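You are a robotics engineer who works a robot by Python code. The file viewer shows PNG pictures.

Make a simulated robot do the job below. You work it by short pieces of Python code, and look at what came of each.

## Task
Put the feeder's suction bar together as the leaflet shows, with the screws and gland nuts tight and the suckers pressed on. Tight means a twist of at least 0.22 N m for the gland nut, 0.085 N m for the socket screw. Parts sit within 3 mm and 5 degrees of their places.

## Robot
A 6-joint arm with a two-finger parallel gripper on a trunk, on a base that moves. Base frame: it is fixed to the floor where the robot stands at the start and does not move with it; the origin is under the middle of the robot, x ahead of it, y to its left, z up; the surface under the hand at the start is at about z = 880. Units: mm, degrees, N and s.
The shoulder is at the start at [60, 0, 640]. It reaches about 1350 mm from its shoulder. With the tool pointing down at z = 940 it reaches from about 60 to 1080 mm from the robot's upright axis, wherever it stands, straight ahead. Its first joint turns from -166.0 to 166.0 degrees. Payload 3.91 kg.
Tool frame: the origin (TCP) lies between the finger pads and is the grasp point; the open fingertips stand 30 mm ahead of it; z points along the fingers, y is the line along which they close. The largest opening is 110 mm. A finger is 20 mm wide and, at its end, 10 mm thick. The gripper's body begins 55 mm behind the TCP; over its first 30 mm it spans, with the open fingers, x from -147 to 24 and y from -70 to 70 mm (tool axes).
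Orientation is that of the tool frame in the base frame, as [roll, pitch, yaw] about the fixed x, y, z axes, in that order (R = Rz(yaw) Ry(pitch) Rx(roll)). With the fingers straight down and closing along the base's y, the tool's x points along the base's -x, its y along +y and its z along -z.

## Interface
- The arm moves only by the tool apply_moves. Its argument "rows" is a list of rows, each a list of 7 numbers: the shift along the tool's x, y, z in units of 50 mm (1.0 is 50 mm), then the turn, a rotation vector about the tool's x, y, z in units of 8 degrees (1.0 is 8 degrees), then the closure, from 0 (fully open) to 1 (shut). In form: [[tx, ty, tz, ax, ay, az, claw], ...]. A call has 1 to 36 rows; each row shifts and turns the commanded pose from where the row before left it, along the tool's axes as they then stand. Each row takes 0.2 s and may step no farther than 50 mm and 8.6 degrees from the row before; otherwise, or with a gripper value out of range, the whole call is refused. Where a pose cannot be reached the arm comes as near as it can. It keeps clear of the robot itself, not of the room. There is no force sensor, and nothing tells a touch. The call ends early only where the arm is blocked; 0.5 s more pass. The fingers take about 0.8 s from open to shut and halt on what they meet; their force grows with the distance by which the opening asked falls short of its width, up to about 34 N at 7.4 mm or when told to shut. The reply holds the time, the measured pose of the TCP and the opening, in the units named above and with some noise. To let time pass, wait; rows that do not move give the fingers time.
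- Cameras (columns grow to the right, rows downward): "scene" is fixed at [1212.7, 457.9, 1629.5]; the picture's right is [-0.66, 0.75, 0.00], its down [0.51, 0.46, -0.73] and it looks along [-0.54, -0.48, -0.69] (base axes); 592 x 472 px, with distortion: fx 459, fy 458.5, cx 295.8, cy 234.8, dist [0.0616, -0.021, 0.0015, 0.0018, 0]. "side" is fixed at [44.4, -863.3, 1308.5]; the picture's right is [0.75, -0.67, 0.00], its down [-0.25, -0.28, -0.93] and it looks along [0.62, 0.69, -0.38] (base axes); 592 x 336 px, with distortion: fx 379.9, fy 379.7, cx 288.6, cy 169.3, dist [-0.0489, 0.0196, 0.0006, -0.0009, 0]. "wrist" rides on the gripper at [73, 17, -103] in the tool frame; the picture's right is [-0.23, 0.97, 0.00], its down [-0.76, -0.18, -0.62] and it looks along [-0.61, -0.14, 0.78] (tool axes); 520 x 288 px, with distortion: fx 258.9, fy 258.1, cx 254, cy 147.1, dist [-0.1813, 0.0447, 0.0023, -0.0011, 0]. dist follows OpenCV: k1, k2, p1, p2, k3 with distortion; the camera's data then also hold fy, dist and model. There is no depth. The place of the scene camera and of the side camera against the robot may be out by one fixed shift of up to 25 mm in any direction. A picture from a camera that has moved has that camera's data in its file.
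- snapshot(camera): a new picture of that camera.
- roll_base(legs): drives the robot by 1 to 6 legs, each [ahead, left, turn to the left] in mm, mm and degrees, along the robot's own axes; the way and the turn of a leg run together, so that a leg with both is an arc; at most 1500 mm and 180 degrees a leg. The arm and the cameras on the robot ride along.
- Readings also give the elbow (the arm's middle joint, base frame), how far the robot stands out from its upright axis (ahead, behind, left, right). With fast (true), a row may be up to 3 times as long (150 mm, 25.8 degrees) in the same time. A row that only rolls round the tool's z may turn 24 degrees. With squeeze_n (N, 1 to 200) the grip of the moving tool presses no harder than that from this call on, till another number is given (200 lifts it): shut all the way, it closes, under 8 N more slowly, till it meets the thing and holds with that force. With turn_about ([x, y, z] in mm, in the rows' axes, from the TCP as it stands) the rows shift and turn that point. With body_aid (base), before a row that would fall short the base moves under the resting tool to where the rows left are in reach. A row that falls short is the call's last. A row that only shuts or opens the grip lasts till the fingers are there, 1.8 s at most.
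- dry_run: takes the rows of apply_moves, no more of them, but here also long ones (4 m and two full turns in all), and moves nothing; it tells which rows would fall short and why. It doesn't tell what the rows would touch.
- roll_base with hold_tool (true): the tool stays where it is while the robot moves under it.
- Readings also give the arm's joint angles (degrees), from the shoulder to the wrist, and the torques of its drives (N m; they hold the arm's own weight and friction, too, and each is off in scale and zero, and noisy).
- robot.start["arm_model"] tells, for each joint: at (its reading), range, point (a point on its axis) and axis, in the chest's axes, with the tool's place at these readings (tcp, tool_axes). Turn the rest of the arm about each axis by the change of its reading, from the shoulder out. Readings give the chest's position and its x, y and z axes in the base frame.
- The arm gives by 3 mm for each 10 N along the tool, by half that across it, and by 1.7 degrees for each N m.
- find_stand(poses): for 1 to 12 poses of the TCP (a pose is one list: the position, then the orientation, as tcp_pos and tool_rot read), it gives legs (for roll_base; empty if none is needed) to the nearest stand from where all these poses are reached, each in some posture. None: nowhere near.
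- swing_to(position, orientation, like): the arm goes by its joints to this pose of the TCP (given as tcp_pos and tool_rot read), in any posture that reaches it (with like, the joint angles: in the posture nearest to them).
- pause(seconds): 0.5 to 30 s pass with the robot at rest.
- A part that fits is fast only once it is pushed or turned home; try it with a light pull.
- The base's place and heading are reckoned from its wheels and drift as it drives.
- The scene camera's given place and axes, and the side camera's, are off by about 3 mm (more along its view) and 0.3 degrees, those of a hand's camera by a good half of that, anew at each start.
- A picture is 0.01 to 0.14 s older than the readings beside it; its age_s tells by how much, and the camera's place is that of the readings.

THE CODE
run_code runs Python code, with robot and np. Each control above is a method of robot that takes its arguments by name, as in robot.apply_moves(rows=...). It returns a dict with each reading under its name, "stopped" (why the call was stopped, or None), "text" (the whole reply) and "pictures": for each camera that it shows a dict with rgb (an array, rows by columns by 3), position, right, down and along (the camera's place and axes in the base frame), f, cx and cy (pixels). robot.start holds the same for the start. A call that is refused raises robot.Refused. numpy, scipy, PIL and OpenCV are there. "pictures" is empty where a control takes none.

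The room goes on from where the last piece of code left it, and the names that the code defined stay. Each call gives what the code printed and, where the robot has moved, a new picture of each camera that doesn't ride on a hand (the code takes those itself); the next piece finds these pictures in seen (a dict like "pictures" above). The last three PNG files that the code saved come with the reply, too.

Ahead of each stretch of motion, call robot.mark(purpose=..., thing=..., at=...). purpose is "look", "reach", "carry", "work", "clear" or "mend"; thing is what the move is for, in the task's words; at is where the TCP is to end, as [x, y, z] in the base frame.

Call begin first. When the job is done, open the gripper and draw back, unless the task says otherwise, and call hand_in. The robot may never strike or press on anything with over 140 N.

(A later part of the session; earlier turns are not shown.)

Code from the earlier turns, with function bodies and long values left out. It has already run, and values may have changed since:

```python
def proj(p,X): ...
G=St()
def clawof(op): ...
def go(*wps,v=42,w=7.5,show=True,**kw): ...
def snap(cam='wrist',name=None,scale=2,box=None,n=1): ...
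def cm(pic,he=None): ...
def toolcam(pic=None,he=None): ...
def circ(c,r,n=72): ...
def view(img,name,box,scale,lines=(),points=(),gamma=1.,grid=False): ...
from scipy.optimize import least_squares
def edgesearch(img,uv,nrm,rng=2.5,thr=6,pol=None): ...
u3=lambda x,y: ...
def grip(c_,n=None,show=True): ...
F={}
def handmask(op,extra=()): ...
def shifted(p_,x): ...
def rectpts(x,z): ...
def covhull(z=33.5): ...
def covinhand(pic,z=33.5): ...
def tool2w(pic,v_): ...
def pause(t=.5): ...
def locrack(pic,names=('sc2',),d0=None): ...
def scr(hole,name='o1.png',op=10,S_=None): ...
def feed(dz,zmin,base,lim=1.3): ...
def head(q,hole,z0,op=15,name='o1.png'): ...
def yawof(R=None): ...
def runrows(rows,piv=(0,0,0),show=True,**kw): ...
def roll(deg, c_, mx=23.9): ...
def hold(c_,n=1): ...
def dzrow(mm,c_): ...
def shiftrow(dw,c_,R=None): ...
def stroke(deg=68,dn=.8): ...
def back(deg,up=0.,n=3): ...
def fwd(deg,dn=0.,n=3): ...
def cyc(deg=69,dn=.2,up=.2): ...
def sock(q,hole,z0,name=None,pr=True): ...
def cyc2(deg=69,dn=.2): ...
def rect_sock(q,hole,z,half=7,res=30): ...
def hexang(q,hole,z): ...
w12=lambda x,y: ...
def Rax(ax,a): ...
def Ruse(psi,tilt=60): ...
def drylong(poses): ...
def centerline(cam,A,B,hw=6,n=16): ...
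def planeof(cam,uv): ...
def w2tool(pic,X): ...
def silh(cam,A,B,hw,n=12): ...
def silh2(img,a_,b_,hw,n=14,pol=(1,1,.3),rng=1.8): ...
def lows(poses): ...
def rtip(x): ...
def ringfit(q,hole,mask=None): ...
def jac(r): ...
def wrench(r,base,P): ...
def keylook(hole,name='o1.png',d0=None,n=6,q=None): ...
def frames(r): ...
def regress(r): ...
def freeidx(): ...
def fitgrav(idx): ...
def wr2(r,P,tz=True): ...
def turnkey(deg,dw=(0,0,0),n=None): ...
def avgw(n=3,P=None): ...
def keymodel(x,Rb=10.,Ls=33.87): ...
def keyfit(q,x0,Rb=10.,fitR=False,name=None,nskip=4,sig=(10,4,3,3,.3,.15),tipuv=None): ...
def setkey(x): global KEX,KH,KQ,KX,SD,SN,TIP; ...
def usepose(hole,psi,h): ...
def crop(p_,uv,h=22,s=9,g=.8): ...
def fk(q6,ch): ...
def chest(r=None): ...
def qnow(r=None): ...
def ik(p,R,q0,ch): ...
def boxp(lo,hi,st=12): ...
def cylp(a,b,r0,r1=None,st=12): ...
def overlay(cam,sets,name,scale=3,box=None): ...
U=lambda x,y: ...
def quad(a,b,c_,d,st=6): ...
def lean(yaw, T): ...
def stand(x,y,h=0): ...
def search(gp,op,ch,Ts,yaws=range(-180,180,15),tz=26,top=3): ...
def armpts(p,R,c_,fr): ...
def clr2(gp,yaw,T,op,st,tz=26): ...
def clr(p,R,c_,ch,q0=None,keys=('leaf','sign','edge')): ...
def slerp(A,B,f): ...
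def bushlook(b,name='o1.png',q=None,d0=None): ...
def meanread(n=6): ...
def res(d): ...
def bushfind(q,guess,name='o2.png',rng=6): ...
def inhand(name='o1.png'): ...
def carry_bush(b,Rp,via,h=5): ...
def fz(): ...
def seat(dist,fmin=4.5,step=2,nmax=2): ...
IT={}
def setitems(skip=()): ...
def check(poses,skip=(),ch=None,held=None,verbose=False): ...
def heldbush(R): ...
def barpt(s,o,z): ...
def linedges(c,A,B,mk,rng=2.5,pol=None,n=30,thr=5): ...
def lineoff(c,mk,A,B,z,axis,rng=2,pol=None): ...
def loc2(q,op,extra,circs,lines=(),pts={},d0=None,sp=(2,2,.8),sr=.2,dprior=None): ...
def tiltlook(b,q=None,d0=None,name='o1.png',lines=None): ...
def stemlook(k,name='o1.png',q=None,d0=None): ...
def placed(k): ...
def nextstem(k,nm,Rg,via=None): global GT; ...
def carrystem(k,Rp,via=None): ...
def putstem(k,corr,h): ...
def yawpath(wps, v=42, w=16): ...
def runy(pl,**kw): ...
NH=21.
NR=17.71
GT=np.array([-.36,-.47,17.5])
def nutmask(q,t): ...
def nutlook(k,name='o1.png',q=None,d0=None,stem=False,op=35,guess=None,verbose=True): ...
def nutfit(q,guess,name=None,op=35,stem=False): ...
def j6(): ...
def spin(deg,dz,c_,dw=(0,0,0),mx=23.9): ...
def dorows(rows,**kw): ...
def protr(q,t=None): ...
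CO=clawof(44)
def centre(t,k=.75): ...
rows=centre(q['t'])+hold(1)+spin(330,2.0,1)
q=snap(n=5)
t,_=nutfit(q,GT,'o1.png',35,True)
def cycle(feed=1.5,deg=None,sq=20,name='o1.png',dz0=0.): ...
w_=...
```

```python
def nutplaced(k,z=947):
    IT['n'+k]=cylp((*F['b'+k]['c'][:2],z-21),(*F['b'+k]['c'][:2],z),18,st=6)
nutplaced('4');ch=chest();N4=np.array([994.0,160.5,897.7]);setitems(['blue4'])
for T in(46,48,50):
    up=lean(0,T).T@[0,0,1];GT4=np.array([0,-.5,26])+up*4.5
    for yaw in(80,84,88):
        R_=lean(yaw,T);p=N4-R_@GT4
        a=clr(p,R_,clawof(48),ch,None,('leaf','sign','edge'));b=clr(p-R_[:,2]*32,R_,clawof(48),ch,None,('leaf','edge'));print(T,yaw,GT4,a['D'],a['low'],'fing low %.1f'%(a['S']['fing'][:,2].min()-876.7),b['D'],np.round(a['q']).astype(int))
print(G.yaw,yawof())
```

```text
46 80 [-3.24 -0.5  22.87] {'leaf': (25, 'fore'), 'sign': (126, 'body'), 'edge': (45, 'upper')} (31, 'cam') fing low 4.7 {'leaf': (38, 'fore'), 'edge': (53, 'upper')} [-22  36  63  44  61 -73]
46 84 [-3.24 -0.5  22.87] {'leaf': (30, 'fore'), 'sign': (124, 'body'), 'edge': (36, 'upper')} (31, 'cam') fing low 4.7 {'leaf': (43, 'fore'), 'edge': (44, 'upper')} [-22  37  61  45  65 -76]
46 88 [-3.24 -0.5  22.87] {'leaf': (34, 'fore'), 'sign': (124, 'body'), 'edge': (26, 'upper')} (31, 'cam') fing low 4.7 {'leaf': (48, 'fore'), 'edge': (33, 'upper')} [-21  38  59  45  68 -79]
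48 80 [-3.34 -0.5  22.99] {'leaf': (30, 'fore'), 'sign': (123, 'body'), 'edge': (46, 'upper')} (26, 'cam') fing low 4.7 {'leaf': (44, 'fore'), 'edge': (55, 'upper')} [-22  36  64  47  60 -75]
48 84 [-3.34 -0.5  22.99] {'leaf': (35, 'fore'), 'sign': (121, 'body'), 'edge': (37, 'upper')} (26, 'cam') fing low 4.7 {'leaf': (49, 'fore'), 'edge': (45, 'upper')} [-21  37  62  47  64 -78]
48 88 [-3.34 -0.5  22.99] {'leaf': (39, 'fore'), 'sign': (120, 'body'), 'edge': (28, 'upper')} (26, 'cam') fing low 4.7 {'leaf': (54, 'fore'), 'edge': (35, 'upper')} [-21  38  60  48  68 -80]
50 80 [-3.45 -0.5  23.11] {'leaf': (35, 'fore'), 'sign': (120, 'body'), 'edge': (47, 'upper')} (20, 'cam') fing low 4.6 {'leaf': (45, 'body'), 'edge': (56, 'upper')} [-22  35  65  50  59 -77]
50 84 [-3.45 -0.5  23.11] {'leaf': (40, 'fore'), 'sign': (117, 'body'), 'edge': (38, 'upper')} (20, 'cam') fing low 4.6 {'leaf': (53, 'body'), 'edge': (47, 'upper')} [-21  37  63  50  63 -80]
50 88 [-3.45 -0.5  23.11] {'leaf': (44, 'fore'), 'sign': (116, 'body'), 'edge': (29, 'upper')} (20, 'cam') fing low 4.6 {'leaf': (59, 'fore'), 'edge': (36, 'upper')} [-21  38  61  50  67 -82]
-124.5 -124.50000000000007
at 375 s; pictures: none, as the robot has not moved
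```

```python
T4=48;R4=lean(84,T4);GT4=np.array([-3.34,-.5,23.]);D4=np.array([-3,2.5,1.5]);p4=N4-R4@GT4-D4;hov=p4-R4[:,2]*34
c0=G.c;G.c=CO
pl=yawpath([(G.p+[0,0,52],None,None),((660,-120,1040),-50,clawof(48),8),((860,-190,1020),30,None,32),((975,-90,975),84,None,T4),(hov+[-6,-45,18],84,None,T4),(hov,84,None,T4)],w=13);G.c=c0
if check(pl[0],skip=['b4','n4','st4','blue4'],verbose=False)>=25:
    robot.mark(purpose='clear',thing='gland nut',at=(G.p+[0,0,52]).tolist());dorows(hold(CO),show=False)
    robot.mark(purpose='reach',thing='gland nut',at=p4.tolist());runy(pl);q=snap(name='o1.png',scale=3,n=6)
    q['d']=np.r_[D4,0,0,.3];c=cm(q);uv=proj(c,N4).ravel();view(c['rgb'],'o2.png',(uv[0]-45,uv[1]-50,uv[0]+45,uv[1]+20),10,[proj(c,circ(N4,NR)),proj(c,circ(N4-[0,0,21],NR))],gamma=.7)
```

```text
25 rows {'leaf': (53, 'fore', 24), 'sign': (102, 'body', 21), 'edge': (44, 'upper', 24), 'items': (24, 'fing', 3)} lowest (47, 'cam', 24) q min [-40, -1, 62, -12, 53, -86] max [-7, 35, 100, 49, 87, 165]
at 375 s; pictures: none, as the robot has not moved
```

```python
robot.mark(purpose='clear',thing='gland nut',at=(G.p+[0,0,52]).tolist());dorows(hold(CO),show=False)
robot.mark(purpose='reach',thing='gland nut',at=p4.tolist());runy(pl);q=snap(name='o1.png',scale=3,n=6);print(wr2(G.r,G.p))
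q['d']=np.r_[D4,0,0,.3];c=cm(q);uv=proj(c,N4).ravel();view(c['rgb'],'o2.png',(uv[0]-45,uv[1]-50,uv[0]+45,uv[1]+20),10,[proj(c,circ(N4,NR)),proj(c,circ(N4-[0,0,21],NR))],gamma=.7);
```

```text
t 381.4 tcp [984.5, 118.6, 932.8] err [-7.34  4.9   0.94] rot err [-0.07, 0.28, 0.6] open 47.3 q [-20.4, 34.5, 0.0, 63.0, 47.2, 65.9, -78.0] tq [-0.37, -59.87, 0.78, -20.65, 0.73, 0.21, -0.02]
[-0.39 -0.05  0.22 -0.08]
at 381 s; pictures: scene, side, o1.png, o2.png
```

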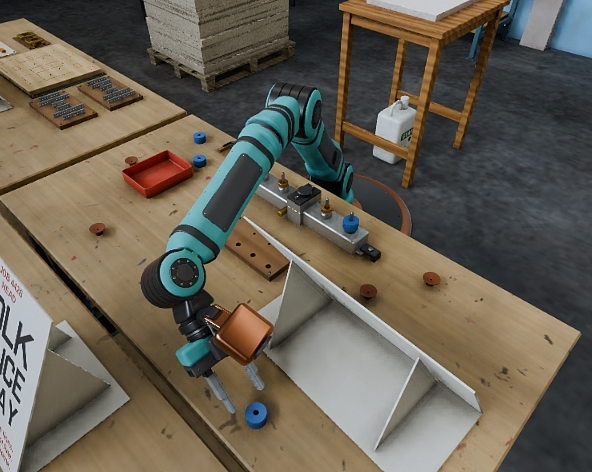

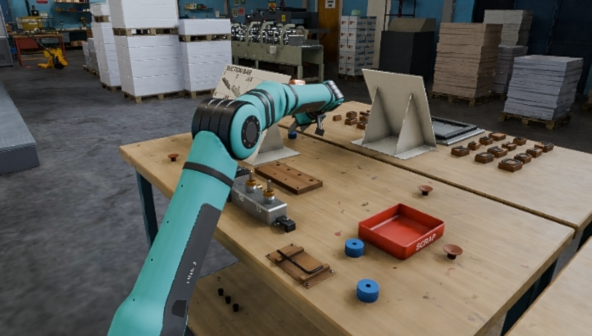

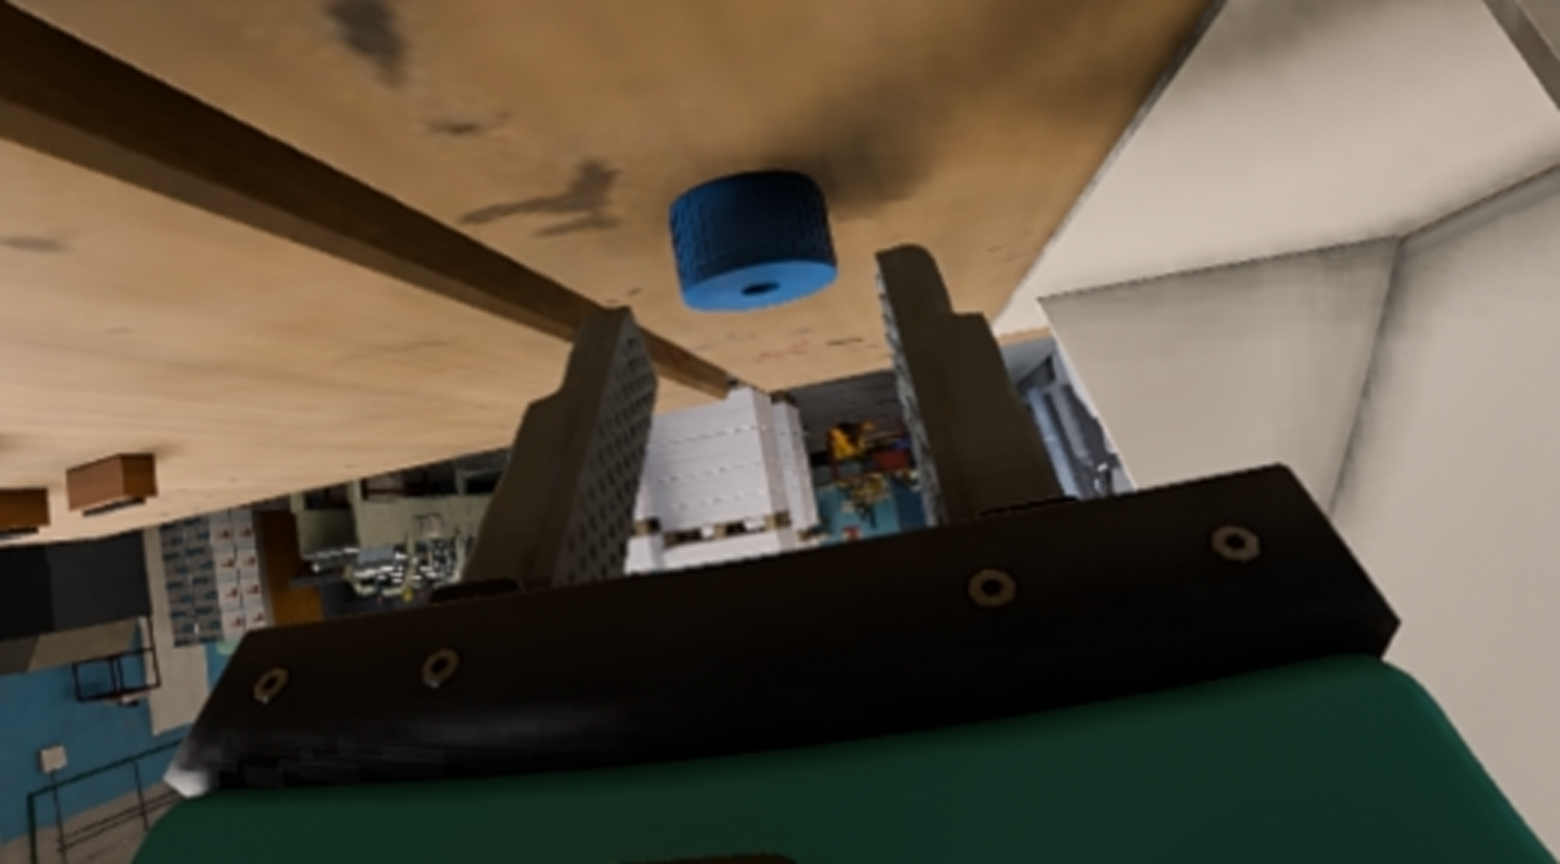

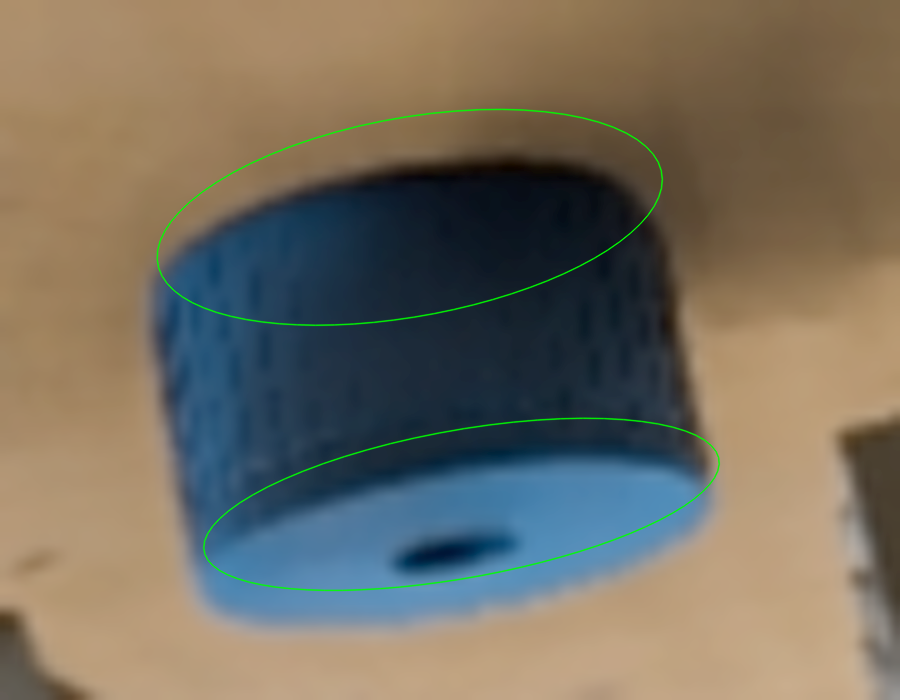

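```python
def cylcurves(c,X,ax,r,h,rs=None):
    # X top centre, ax unit vector down the side
    rs=rs or r;v=c['position']-X;u=v-(v@ax)*ax;D=np.linalg.norm(u);u/=D;w=np.cross(ax,u);P=lambda a,rr,s:X+np.outer(np.cos(a)*rr,u)+np.outer(np.sin(a)*rr,w)+np.outer(s*np.ones(len(a)),ax)
    a0=np.arccos(rs/D);rd=np.radians
    return dict(far=P(rd(np.linspace(115,245,30)),r,0),near=P(rd(np.linspace(-65,65,30)),r,0),foot=P(rd(np.linspace(-65,65,30)),r,h),s1=P(np.full(16,a0),rs,np.linspace(2,h-2,16)),s2=P(np.full(16,-a0),rs,np.linspace(2,h-2,16)))
def fitcurves(c,fun,x0,pol={},mask=None,rngs=(5,2.5,1.5),sig=None,thr=4):
    x=np.array(x0,float)
    for rng in rngs:
        ob={}
        for k,P in fun(x).items():
            uv=proj(c,P);tg=np.gradient(uv,axis=0);tg/=np.linalg.norm(tg,axis=1)[:,None];nr=np.c_[tg[:,1],-tg[:,0]];e,ok=edgesearch(c['rgb'],uv,nr,rng,thr,None)
            if mask is not None: ok&=mask(e)
            if ok.sum()>2: ob[k]=(e,nr,ok)
        def res(y):
            C=fun(y);return np.concatenate([((proj(c,C[k])-e)*nr).sum(1)[ok] for k,(e,nr,ok) in ob.items()]+([] if sig is None else [(y-x0)/sig]))
        o=least_squares(res,x,loss='cauchy',f_scale=.35);x=o.x
    C=fun(x);print('fit',x,'rms %.2f'%(1.48*np.median(np.abs(o.fun))),{k:(int(v[2].sum()),round(float(np.median(((proj(c,C[k])-v[0])*v[1]).sum(1)[v[2]])),2)) for k,v in ob.items()})
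    return x,[proj(c,np.vstack([P,P[::-1]])) for P in C.values()],[v[0][v[2]] for v in ob.values()]
x,L_,E_=fitcurves(c,lambda y:cylcurves(c,y,np.array([0,0,-1.]),NR,NH,17.9),N4+[0,0,2.7],rngs=(3,2,1.5))
x2,_,_=fitcurves(c,lambda y:cylcurves(c,y[:3],np.array([0,0,-1.]),NR,y[3],y[4]),np.r_[x,21,17.9],rngs=(1.5,))
view(c['rgb'],'o2.png',(uv[0]-45,uv[1]-50,uv[0]+45,uv[1]+20),10,L_,E_,gamma=.7);print(w2tool(q,x));qN4=q
```

```text
fit [995.24 161.68 900.05] rms 0.17 {'far': (30, 0.0), 'near': (30, -0.09), 'foot': (30, 0.12), 's1': (16, 0.29), 's2': (16, -0.19)}
fit [995.08 160.98 900.21  20.7   17.98] rms 0.14 {'far': (30, -0.02), 'near': (30, 0.01), 'foot': (30, -0.0), 's1': (16, 0.05), 's2': (16, 0.0)}
[-5.95 -1.85 56.39]
at 381 s; pictures: o2.png
```

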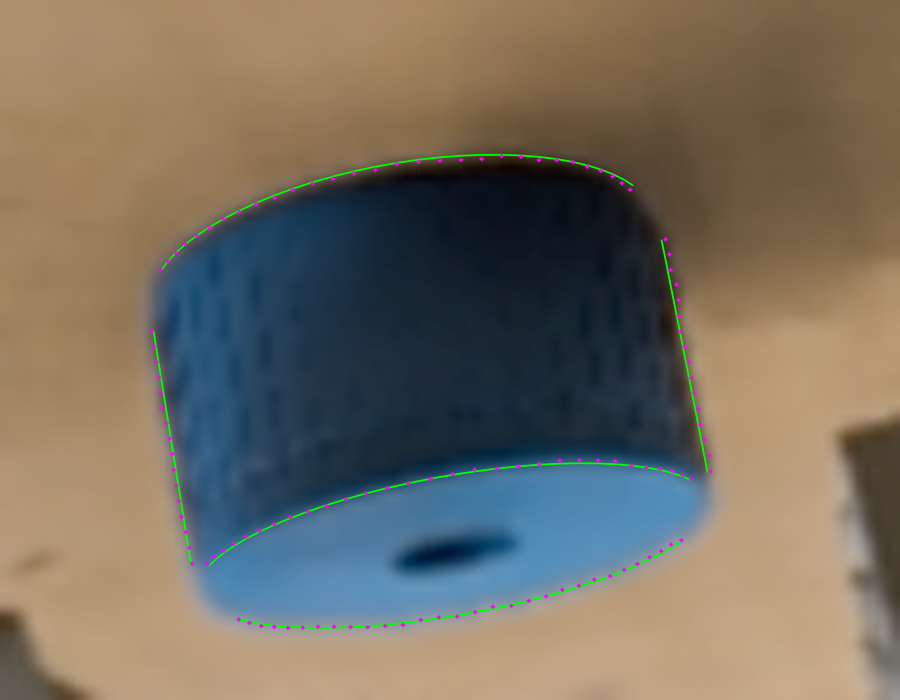

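```python
X=(x+x2[:3])/2;GT=GT4.copy();pg=X-G.R@GT-q['d'][:3]+[0,0,.5];print(pg-G.p)
go((pg,None,clawof(45)));print(fz());grip(1,25);print(fz())
def nutside(q,guess,name='o1.png',op=35):
    tc=toolcam(q);ax=q['cmd'][1].T@[0,0,-1]
    fun=lambda y:{k:v for k,v in cylcurves(tc,y[:3],Rax([0,1,0],y[3])@ax,NR,20.8,17.95).items() if k in('far','near','foot')}
    x,L_,E_=fitcurves(tc,fun,np.r_[guess,0],mask=handmask(op+1.5),rngs=(4,2,1.5),sig=np.array([10,.7,10,3])/.3)
    if name: uv=proj(tc,x[:3]).ravel();view(q['rgb'],name,(uv[0]-55,uv[1]-60,uv[0]+55,uv[1]+25),9,L_,E_,gamma=.7)
    return x
q1=snap(n=5);xn=nutside(q1,GT)
```

```text
[  3.8   25.96 -19.82]
t 382.4 tcp [989.7, 145.0, 912.5] err [-5.94  5.34  0.46] rot err [0.03, 0.27, 0.6] open 45.5 q [-21.8, 36.4, 0.0, 62.0, 47.3, 64.3, -77.6] tq [-0.28, -61.33, 0.88, -21.4, 0.83, 0.21, -0.07]
[-0.69 -0.34 -0.29 -0.16]
t 383.8 tcp [989.6, 145.1, 912.5] err [-6.04  5.44  0.46] rot err [0.21, 0.05, 0.67] open 33.7 q [-21.8, 36.3, 0.0, 62.1, 47.5, 64.1, -77.9] tq [-0.72, -60.69, 0.73, -21.07, 0.61, 0.27, 0.1]
[0.17 0.07 0.57 0.06]
fit [-2.34 -0.44 21.84  0.22] rms 0.14 {'far': (27, 0.01), 'near': (24, -0.01), 'foot': (30, -0.0)}
at 384 s; pictures: scene, side, o1.png
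```

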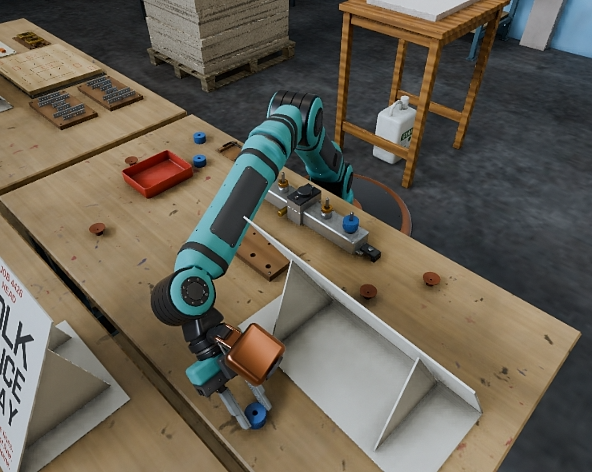

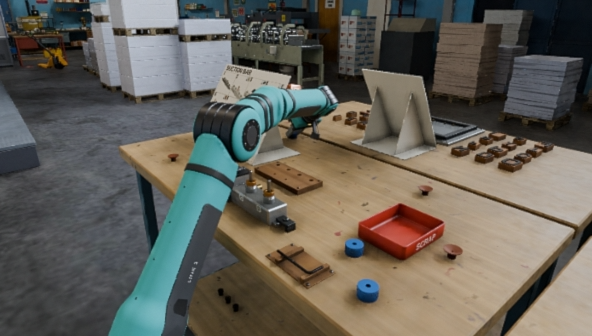

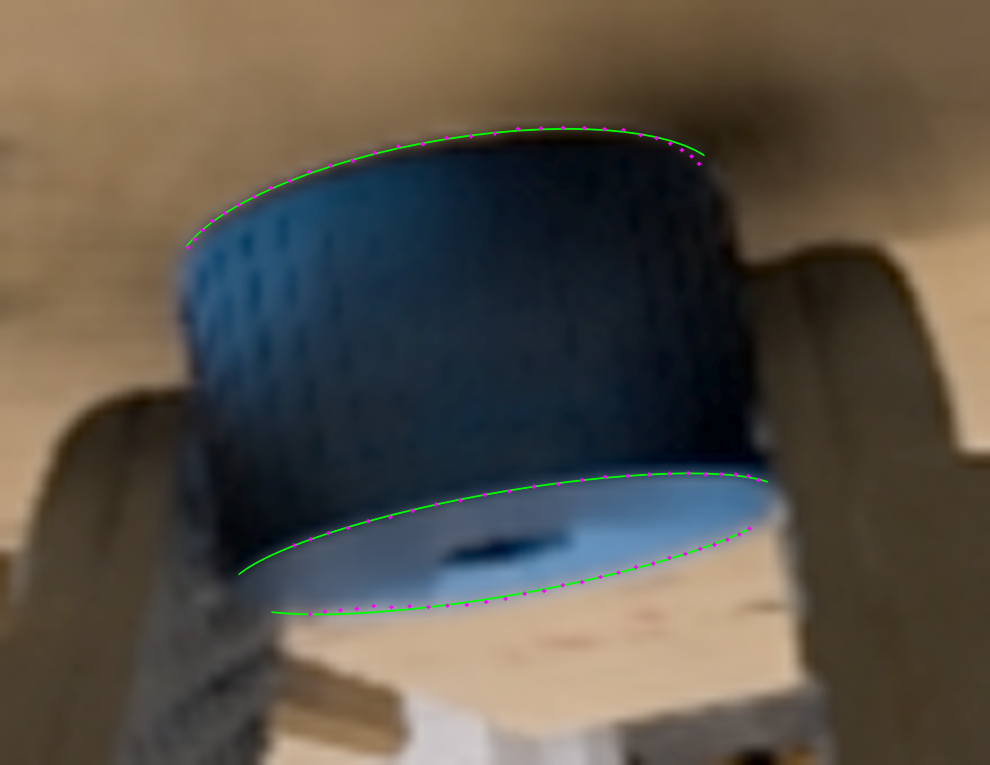

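```python
GT=np.array([-2.6,-.45,22.2]);IT.pop('blue4');DB=np.array([-3,0,1.]);Rp=lean(15,T4);ph=np.array([*F['b3']['c'][:2],983.])-Rp@GT-DB
held4=GT+cylp((0,0,0),(0,0,-NH),18,st=8)@G.R
pl=yawpath([(G.p+[-1,-8,16],None,None),(G.p+[-10,-75,45],None,None),((965,-90,975),84,None),((840,-170,1010),70,None),(ph+[45,-15,36],18,None),(ph+[0,0,20],15,None),(ph,15,None)],w=7.5)
check([(ph-[0,0,31],Rp,CO)],skip=['st3','b3'])
if check(pl[0],skip=['st3'],held=held4)>=12:
    robot.mark(purpose='carry',thing='gland nut',at=(ph-[0,0,30]).tolist());runy(pl);print(fz());q=snap(name='o1.png',scale=3,n=6);xn=nutside(q,GT,'o2.png')
```

```text
1 rows {'items': (11, 'fing', 0)} lowest (79, 'cam', 0) q min [-43, -20, 126, -38, 35, 52] max [-43, -20, 126, -38, 35, 52]
20 rows {'leaf': (43, 'fore', 0), 'sign': (106, 'body', 3), 'edge': (40, 'upper', 0), 'items': (24, 'fing', 19), 'held': (19, '', 19)} lowest (45, 'cam', 0) q min [-43, -21, 61, -35, 31, -87] max [-4, 36, 123, 49, 73, 49]
t 388.6 tcp [523.9, -51.9, 997.5] err [-4.69  0.5   2.58] rot err [-0.08, 0.29, 0.8] open 33.7 q [-43.6, -20.3, 0.0, 123.1, -34.2, 38.1, 47.7] tq [-0.71, -2.0, 0.89, -21.69, -0.8, -0.29, 0.02]
[ 0.87 -0.1  -0.24 -0.  ]
fit [-2.48 -0.54 22.62  0.13] rms 0.14 {'far': (25, 0.01), 'near': (25, 0.0), 'foot': (30, 0.0)}
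at 389 s; pictures: scene, side, o1.png, o2.png
```

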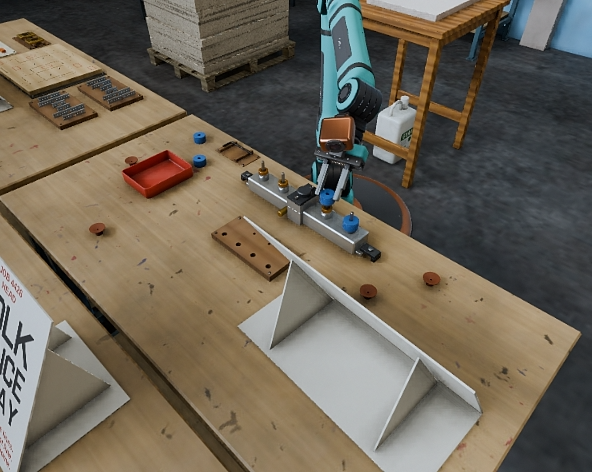

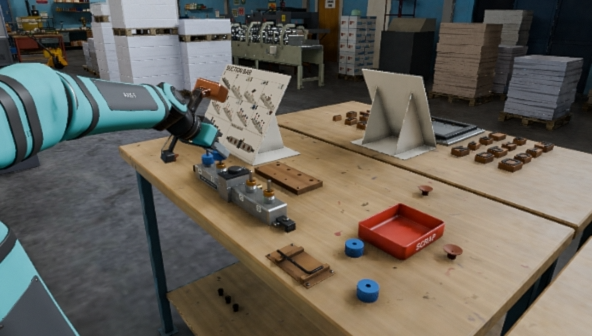

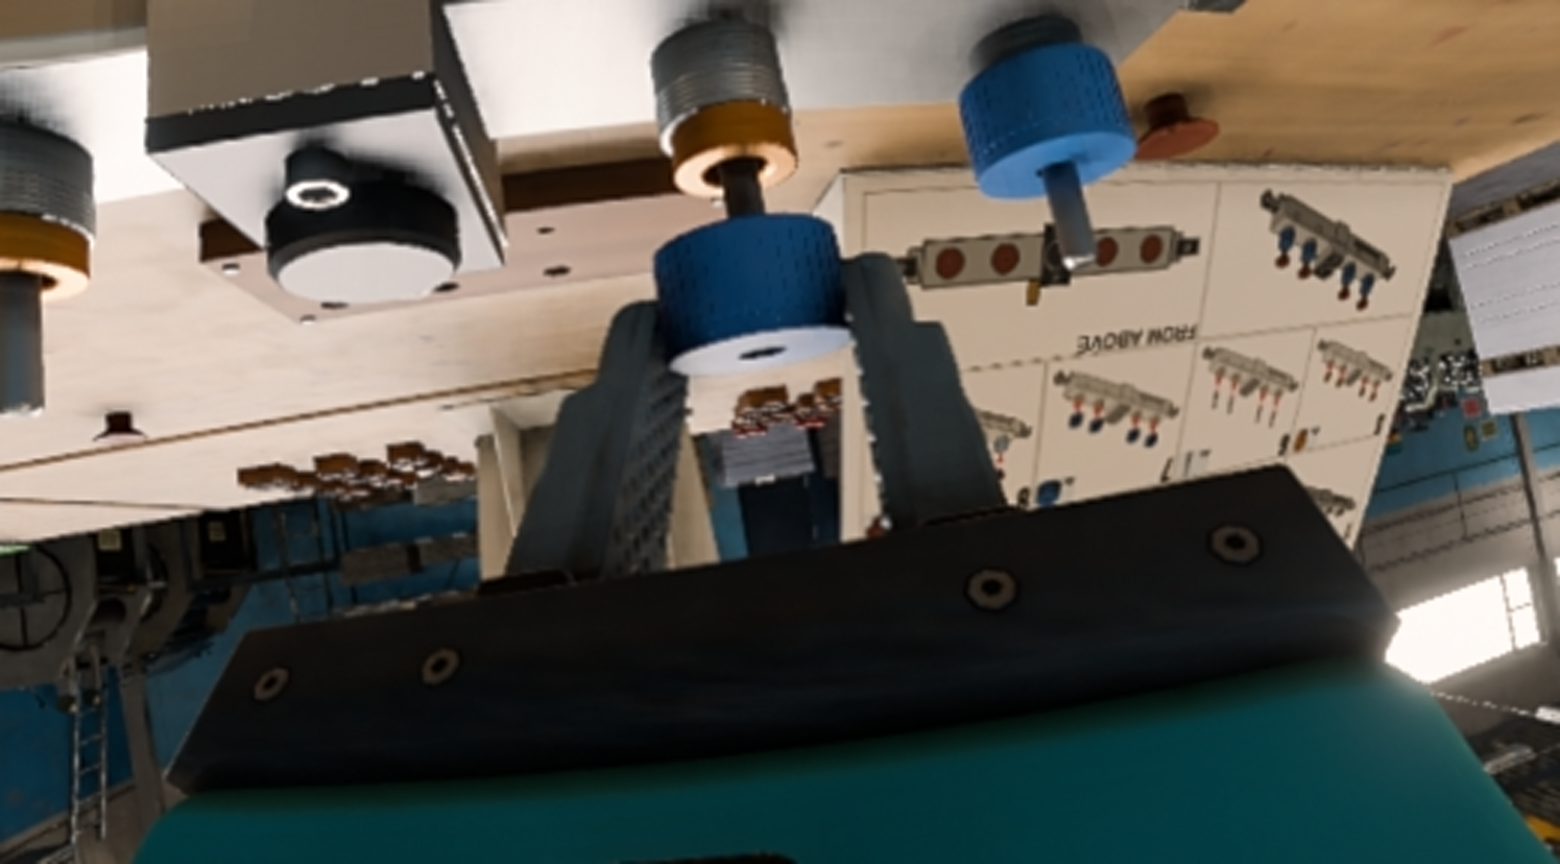

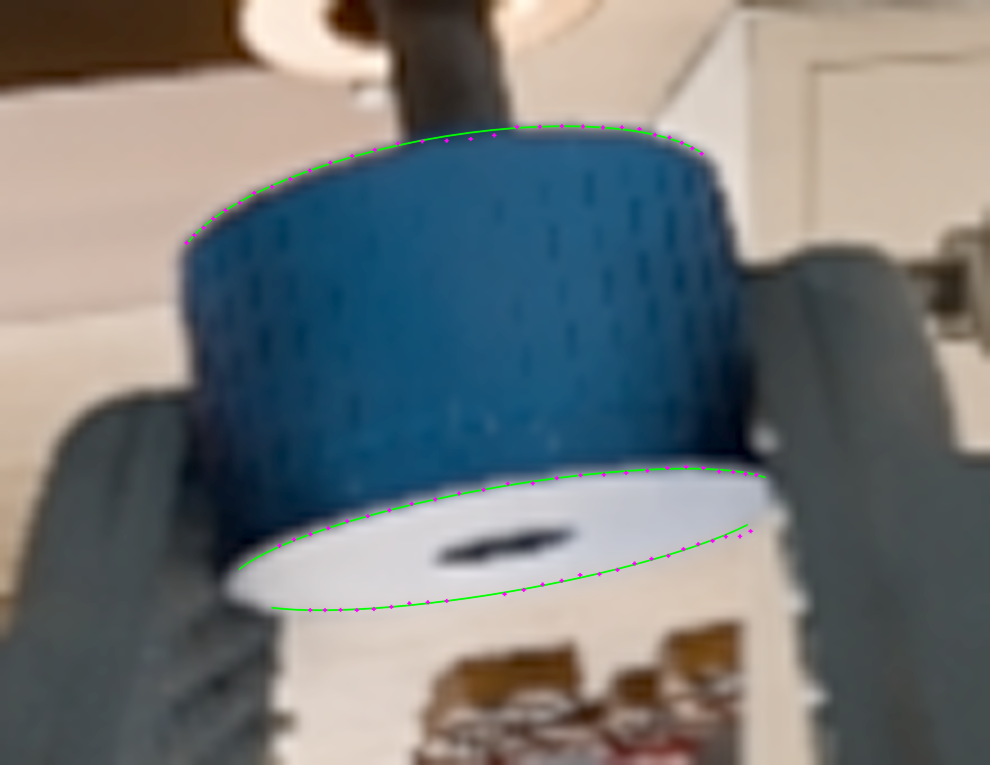

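```python
DZ=np.array([0,0,-1.]);GT=np.array([-2.45,-.5,22.3])
def sidemodel(c,zn):
    C={};B=lambda k,z:np.array([*F['b'+k]['c'][:2],z])
    def add(nm,d,keys):
        for k in keys: C[nm+k]=d[k]
    add('b3',cylcurves(c,B('3',934.2),DZ,13.5,14),('s1','s2'));add('u3',cylcurves(c,B('3',942),DZ,12.0,7.5,12.4),('near','s1','s2'))
    add('st3',cylcurves(c,B('3',957),DZ,3.85,9),('s1','s2'))
    add('n4',cylcurves(c,B('4',zn),DZ,NR,20.8,17.95),('near','far','foot','s1','s2'));add('st4',cylcurves(c,B('4',968),DZ,3.85,12),('s1','s2'))
    add('b2',cylcurves(c,B('2',934.2),DZ,13.5,14),('s1',));add('st2',cylcurves(c,B('2',968),DZ,3.85,16),('s1',))
    C['r1']=circ(F['r1']['c'],4.8,24);C['dt']=circ(F['dt']['c'],16.05,50)
    return C
def sideloc(q,d0,name='o1.png',rngs=(5,2.5,1.5),drop=(),zn=946.5):
    x=np.r_[d0,zn];dp=np.r_[DB,-.15,.05,.4,946.5];sig=np.array([3,3,3,.25,.25,.25,2])/.5;mk=handmask(35,[GT+cylp((0,0,0),(0,0,-NH),18.5,st=8)@q['cmd'][1]])
    cam=lambda y:cm(dict(q,d=y[:6]))
    for rng in rngs:
        c=cam(x);ob={}
        for k,P in sidemodel(c,x[6]).items():
            if k.startswith(tuple(drop)): continue
            uv=proj(c,P);tg=np.gradient(uv,axis=0);tg/=np.linalg.norm(tg,axis=1)[:,None];nr=np.c_[tg[:,1],-tg[:,0]];e,ok=edgesearch(c['rgb'],uv,nr,min(rng,2.5) if k.startswith(('st','r1')) else rng,5,None);ok&=mk(e)
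            if ok.sum()>3: ob[k]=(e,nr,ok)
        def res(y):
            c=cam(y);C=sidemodel(c,y[6]);return np.concatenate([((proj(c,C[k])-e)*nr).sum(1)[ok]*np.sqrt(min(1,8/ok.sum())) for k,(e,nr,ok) in ob.items()]+[(y-dp)/sig])
        o=least_squares(res,x,loss='cauchy',f_scale=.35);x=o.x
    c=cam(x);C=sidemodel(c,x[6]);q['d']=x[:6];G.lastd=x[:6].copy()
    print('d',x,{k:round(float(np.median(((proj(c,C[k])-v[0])*v[1]).sum(1)[v[2]])),1) for k,v in ob.items()})
    if name: view(q['rgb'],name,(0,0,400,145),4,[proj(c,np.vstack([P,P[::-1]])) for P in C.values()],[v[0][v[2]] for v in ob.values()],.7)
    q['e']=tool2w(q,GT)-[*F['b3']['c'][:2],0];print('nut top - axis',q['e']);return x
c=cm(dict(q,d=np.r_[DB,-.15,.05,.4]));view(q['rgb'],'o2.png',(0,0,400,145),4,[proj(c,np.vstack([P,P[::-1]])) for P in sidemodel(c,946.5).values()],gamma=.7)
xs=sideloc(q,np.r_[DB,-.15,.05,.4])
```

```text
d [ -4.91  -1.17  -0.99  -0.32   0.7    0.9  945.78] {'b3s1': -0.3, 'b3s2': -0.1, 'u3near': 0.3, 'u3s1': 0.8, 'u3s2': 0.2, 'n4near': 0.2, 'n4far': 0.2, 'n4foot': 0.1, 'n4s1': 0.1, 'n4s2': -0.3, 'st4s1': 0.4, 'st4s2': -0.0, 'b2s1': -0.1, 'st2s1': 0.3, 'r1': -0.4, 'dt': 0.1}
nut top - axis [ -2.15  -1.02 980.59]
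at 389 s; pictures: o2.png, o1.png
```

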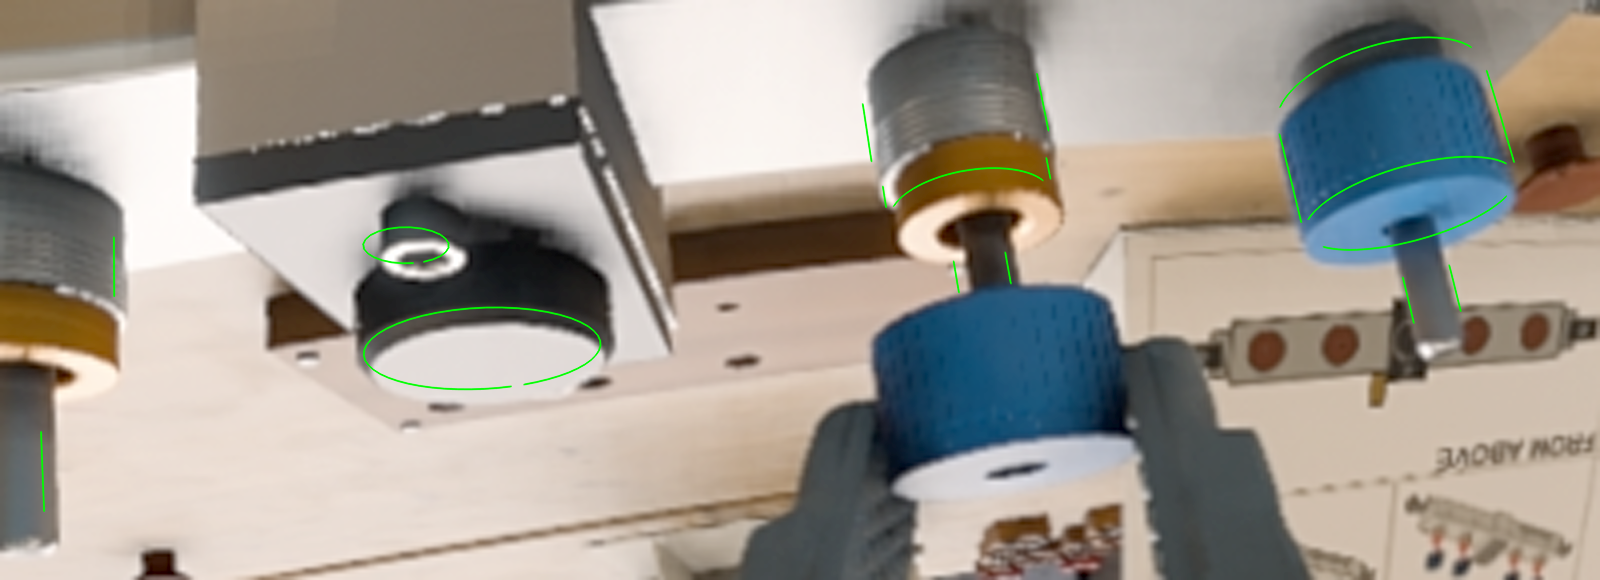

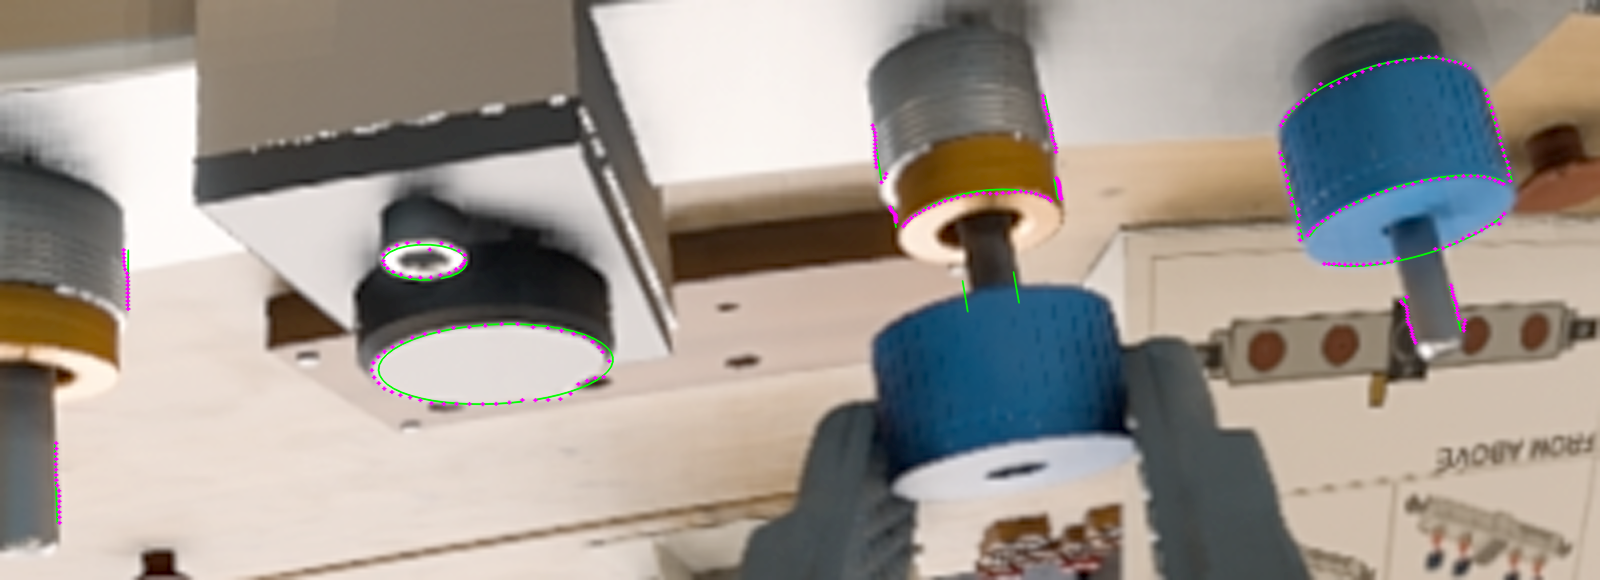

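```python
go((G.p+[2.0,1.0,-3.5],None,None));q=snap(n=5);xs=sideloc(q,G.lastd,rngs=(3,2,1.5));e=q['e']
if np.hypot(*e[:2])<1.3:
    go((G.p+[-.7*e[0],-.7*e[1],-(e[2]-971.3)],None,None));w_=fz();print(w_)
    q=snap(n=5);xs=sideloc(q,G.lastd,rngs=(3,2,1.5));xn=nutside(q,GT,'o2.png')
```

```text
t 389.1 tcp [526.3, -50.7, 993.6] err [-4.29  0.7   2.18] rot err [-0.08, 0.29, 0.8] open 33.7 q [-43.5, -20.1, 0.0, 123.3, -34.4, 37.7, 47.9] tq [-0.74, -2.88, 0.62, -21.14, -0.9, -0.42, -0.01]
d [ -5.25  -1.13  -1.    -0.24   0.39   0.92 945.9 ] {'b3s1': -0.3, 'b3s2': -0.1, 'u3near': 0.3, 'u3s1': 0.8, 'u3s2': 0.3, 'n4near': 0.1, 'n4far': 0.1, 'n4foot': 0.0, 'n4s1': 0.1, 'n4s2': -0.6, 'st4s1': 0.4, 'st4s2': 0.1, 'b2s1': -0.1, 'st2s1': 0.2, 'r1': -0.9, 'dt': 0.2}
nut top - axis [ -0.42   0.05 977.18]
t 389.7 tcp [527.1, -52.2, 988.3] err [-3.78 -0.77  2.76] rot err [-0.14, 0.27, 0.63] open 33.7 q [-43.3, -20.0, 0.0, 123.8, -34.6, 37.1, 48.2] tq [-0.65, -2.59, 1.36, -21.4, -0.94, -0.33, 0.04]
[ 0.07  0.07 -0.25 -0.  ]
d [ -4.74  -2.21  -0.36  -0.29   0.34   0.85 945.8 ] {'b3s1': -0.3, 'b3s2': -0.5, 'u3near': 0.6, 'u3s1': 1.0, 'u3s2': 0.5, 'n4near': 0.1, 'n4far': 0.0, 'n4foot': 0.0, 'n4s1': 0.1, 'n4s2': -0.4, 'st4s1': 0.9, 'st4s2': 0.1, 'b2s1': -0.1, 'st2s1': 0.2, 'r1': -0.5, 'dt': 0.5}
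nut top - axis [  0.4   -1.1  971.95]
fit [-2.47 -0.54 22.68  0.27] rms 0.12 {'far': (25, -0.03), 'near': (25, 0.0), 'foot': (30, 0.01)}
at 390 s; pictures: scene, side, o1.png, o2.png
```

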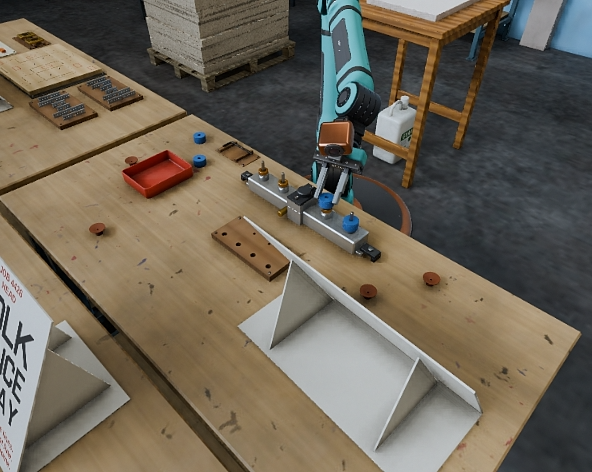

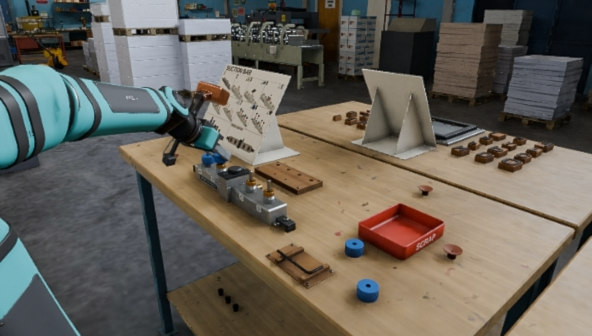

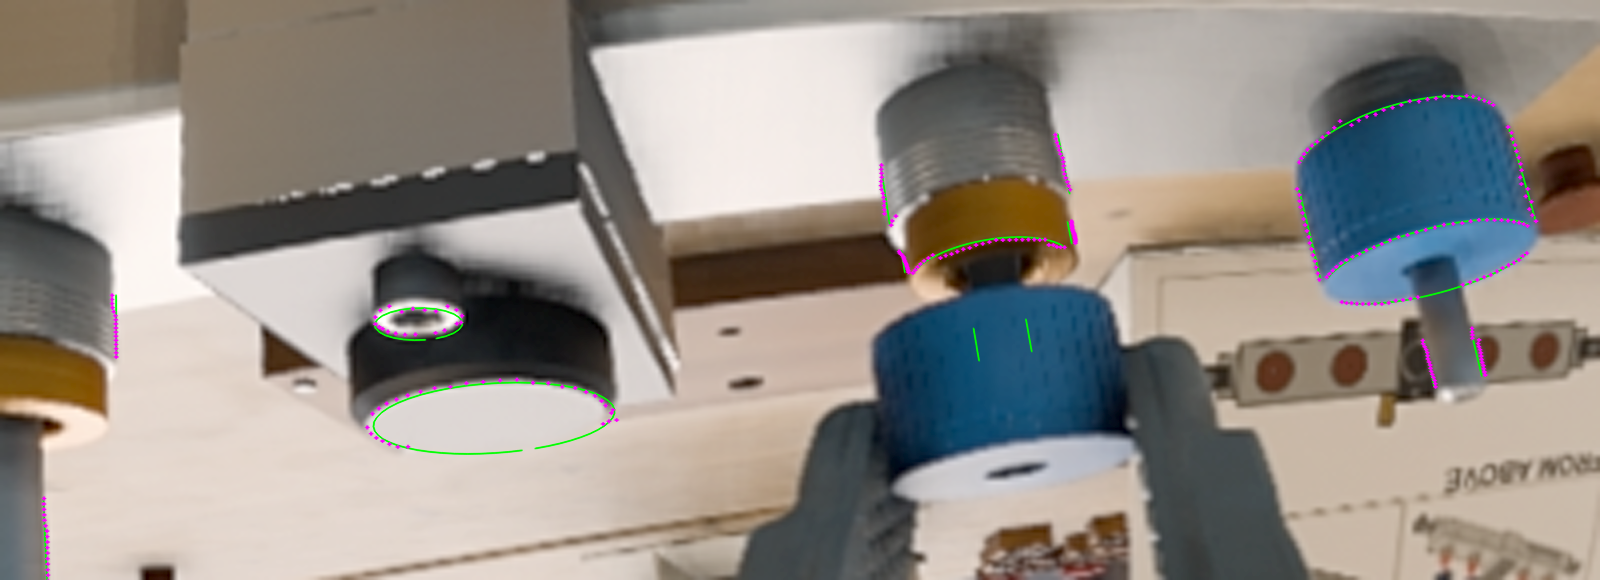

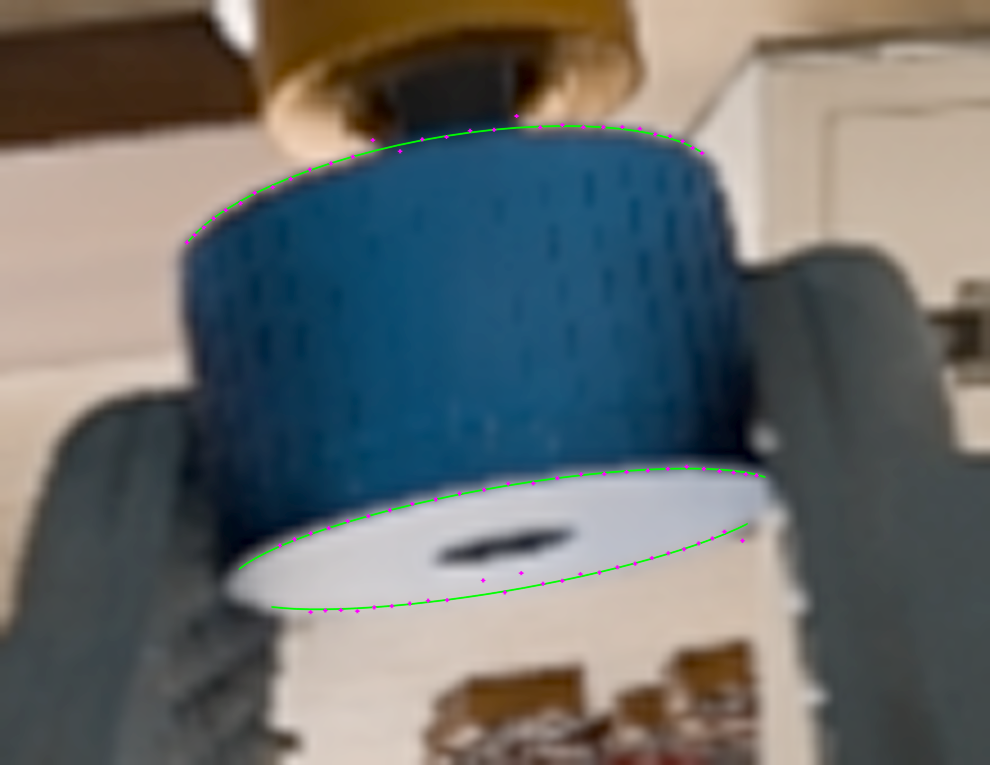

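```python
go((G.p+[-.2,.8,-4],None,None));w_=fz();print(w_)
if w_[2]<2:
    go((G.p+[0,0,-11.5],None,None));w_=fz();print(w_)
    for i in range(3):
        if w_[2]>2: break
        go((G.p+[0,0,-2.2],None,None));w_=fz();print(w_)
q=snap(n=5);xs=sideloc(q,G.lastd,rngs=(3,2,1.5),drop=('u3','st3'));xn=nutside(q,GT,'o2.png')
```

```text
t 390.3 tcp [526.7, -51.9, 984.0] err [-3.98 -1.27  2.46] rot err [-0.14, 0.27, 0.63] open 33.7 q [-43.4, -19.9, 0.0, 124.1, -35.0, 36.9, 48.7] tq [-0.91, -2.27, 0.89, -21.33, -1.0, -0.42, 0.06]
[-0.77 -0.41  0.01  0.02]
t 391.0 tcp [526.4, -49.9, 972.1] err [-4.28  0.73  2.06] rot err [-0.11, 0.39, 0.8] open 33.7 q [-43.5, -19.6, 0.0, 125.2, -36.3, 35.7, 50.2] tq [-0.13, -2.91, 0.84, -21.47, -0.78, -0.34, 0.0]
[ 0.65 -0.21 -0.23 -0.03]
t 391.5 tcp [526.7, -50.8, 971.4] err [-3.98 -0.17  3.56] rot err [-0.08, 0.29, 0.7] open 33.7 q [-43.5, -19.6, 0.0, 125.3, -36.3, 35.6, 50.3] tq [0.1, -2.43, 0.8, -21.5, -0.93, -0.37, 0.02]
[-0.92 -0.18  0.02 -0.01]
t 392.2 tcp [525.5, -51.8, 967.5] err [-5.18 -1.17  1.86] rot err [-0.08, 0.29, 0.7] open 34.0 q [-43.5, -19.6, 0.0, 125.6, -36.6, 35.4, 50.7] tq [0.12, -5.12, 0.76, -26.66, -1.7, -1.27, 0.04]
[-3.53 -0.68 -6.59  0.02]
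t 392.9 tcp [525.5, -51.8, 967.2] err [-5.18 -1.17  3.76] rot err [-0.05, 0.19, 0.7] open 34.0 q [-43.4, -19.6, 0.0, 125.7, -36.7, 35.2, 50.8] tq [-0.05, -0.73, 0.85, -17.44, -0.7, 0.35, 0.05]
[-0.52  0.95  4.72 -0.02]
d [ -4.91  -2.01   2.27   0.36   0.74   0.67 948.04] {'b3s1': -0.1, 'b3s2': 1.2, 'n4near': -0.2, 'n4far': -0.1, 'n4foot': 0.2, 'n4s1': 0.1, 'n4s2': -0.3, 'st4s1': 0.2, 'st4s2': 0.0, 'b2s1': -0.1, 'st2s1': 0.1, 'r1': 0.0, 'dt': -0.5}
nut top - axis [ -0.05  -0.   952.4 ]
fit [-1.62 -0.54 21.41 -0.33] rms 0.23 {'far': (15, 0.09), 'near': (25, 0.0), 'foot': (27, 0.02)}
at 393 s; pictures: scene, side, o1.png, o2.png
```

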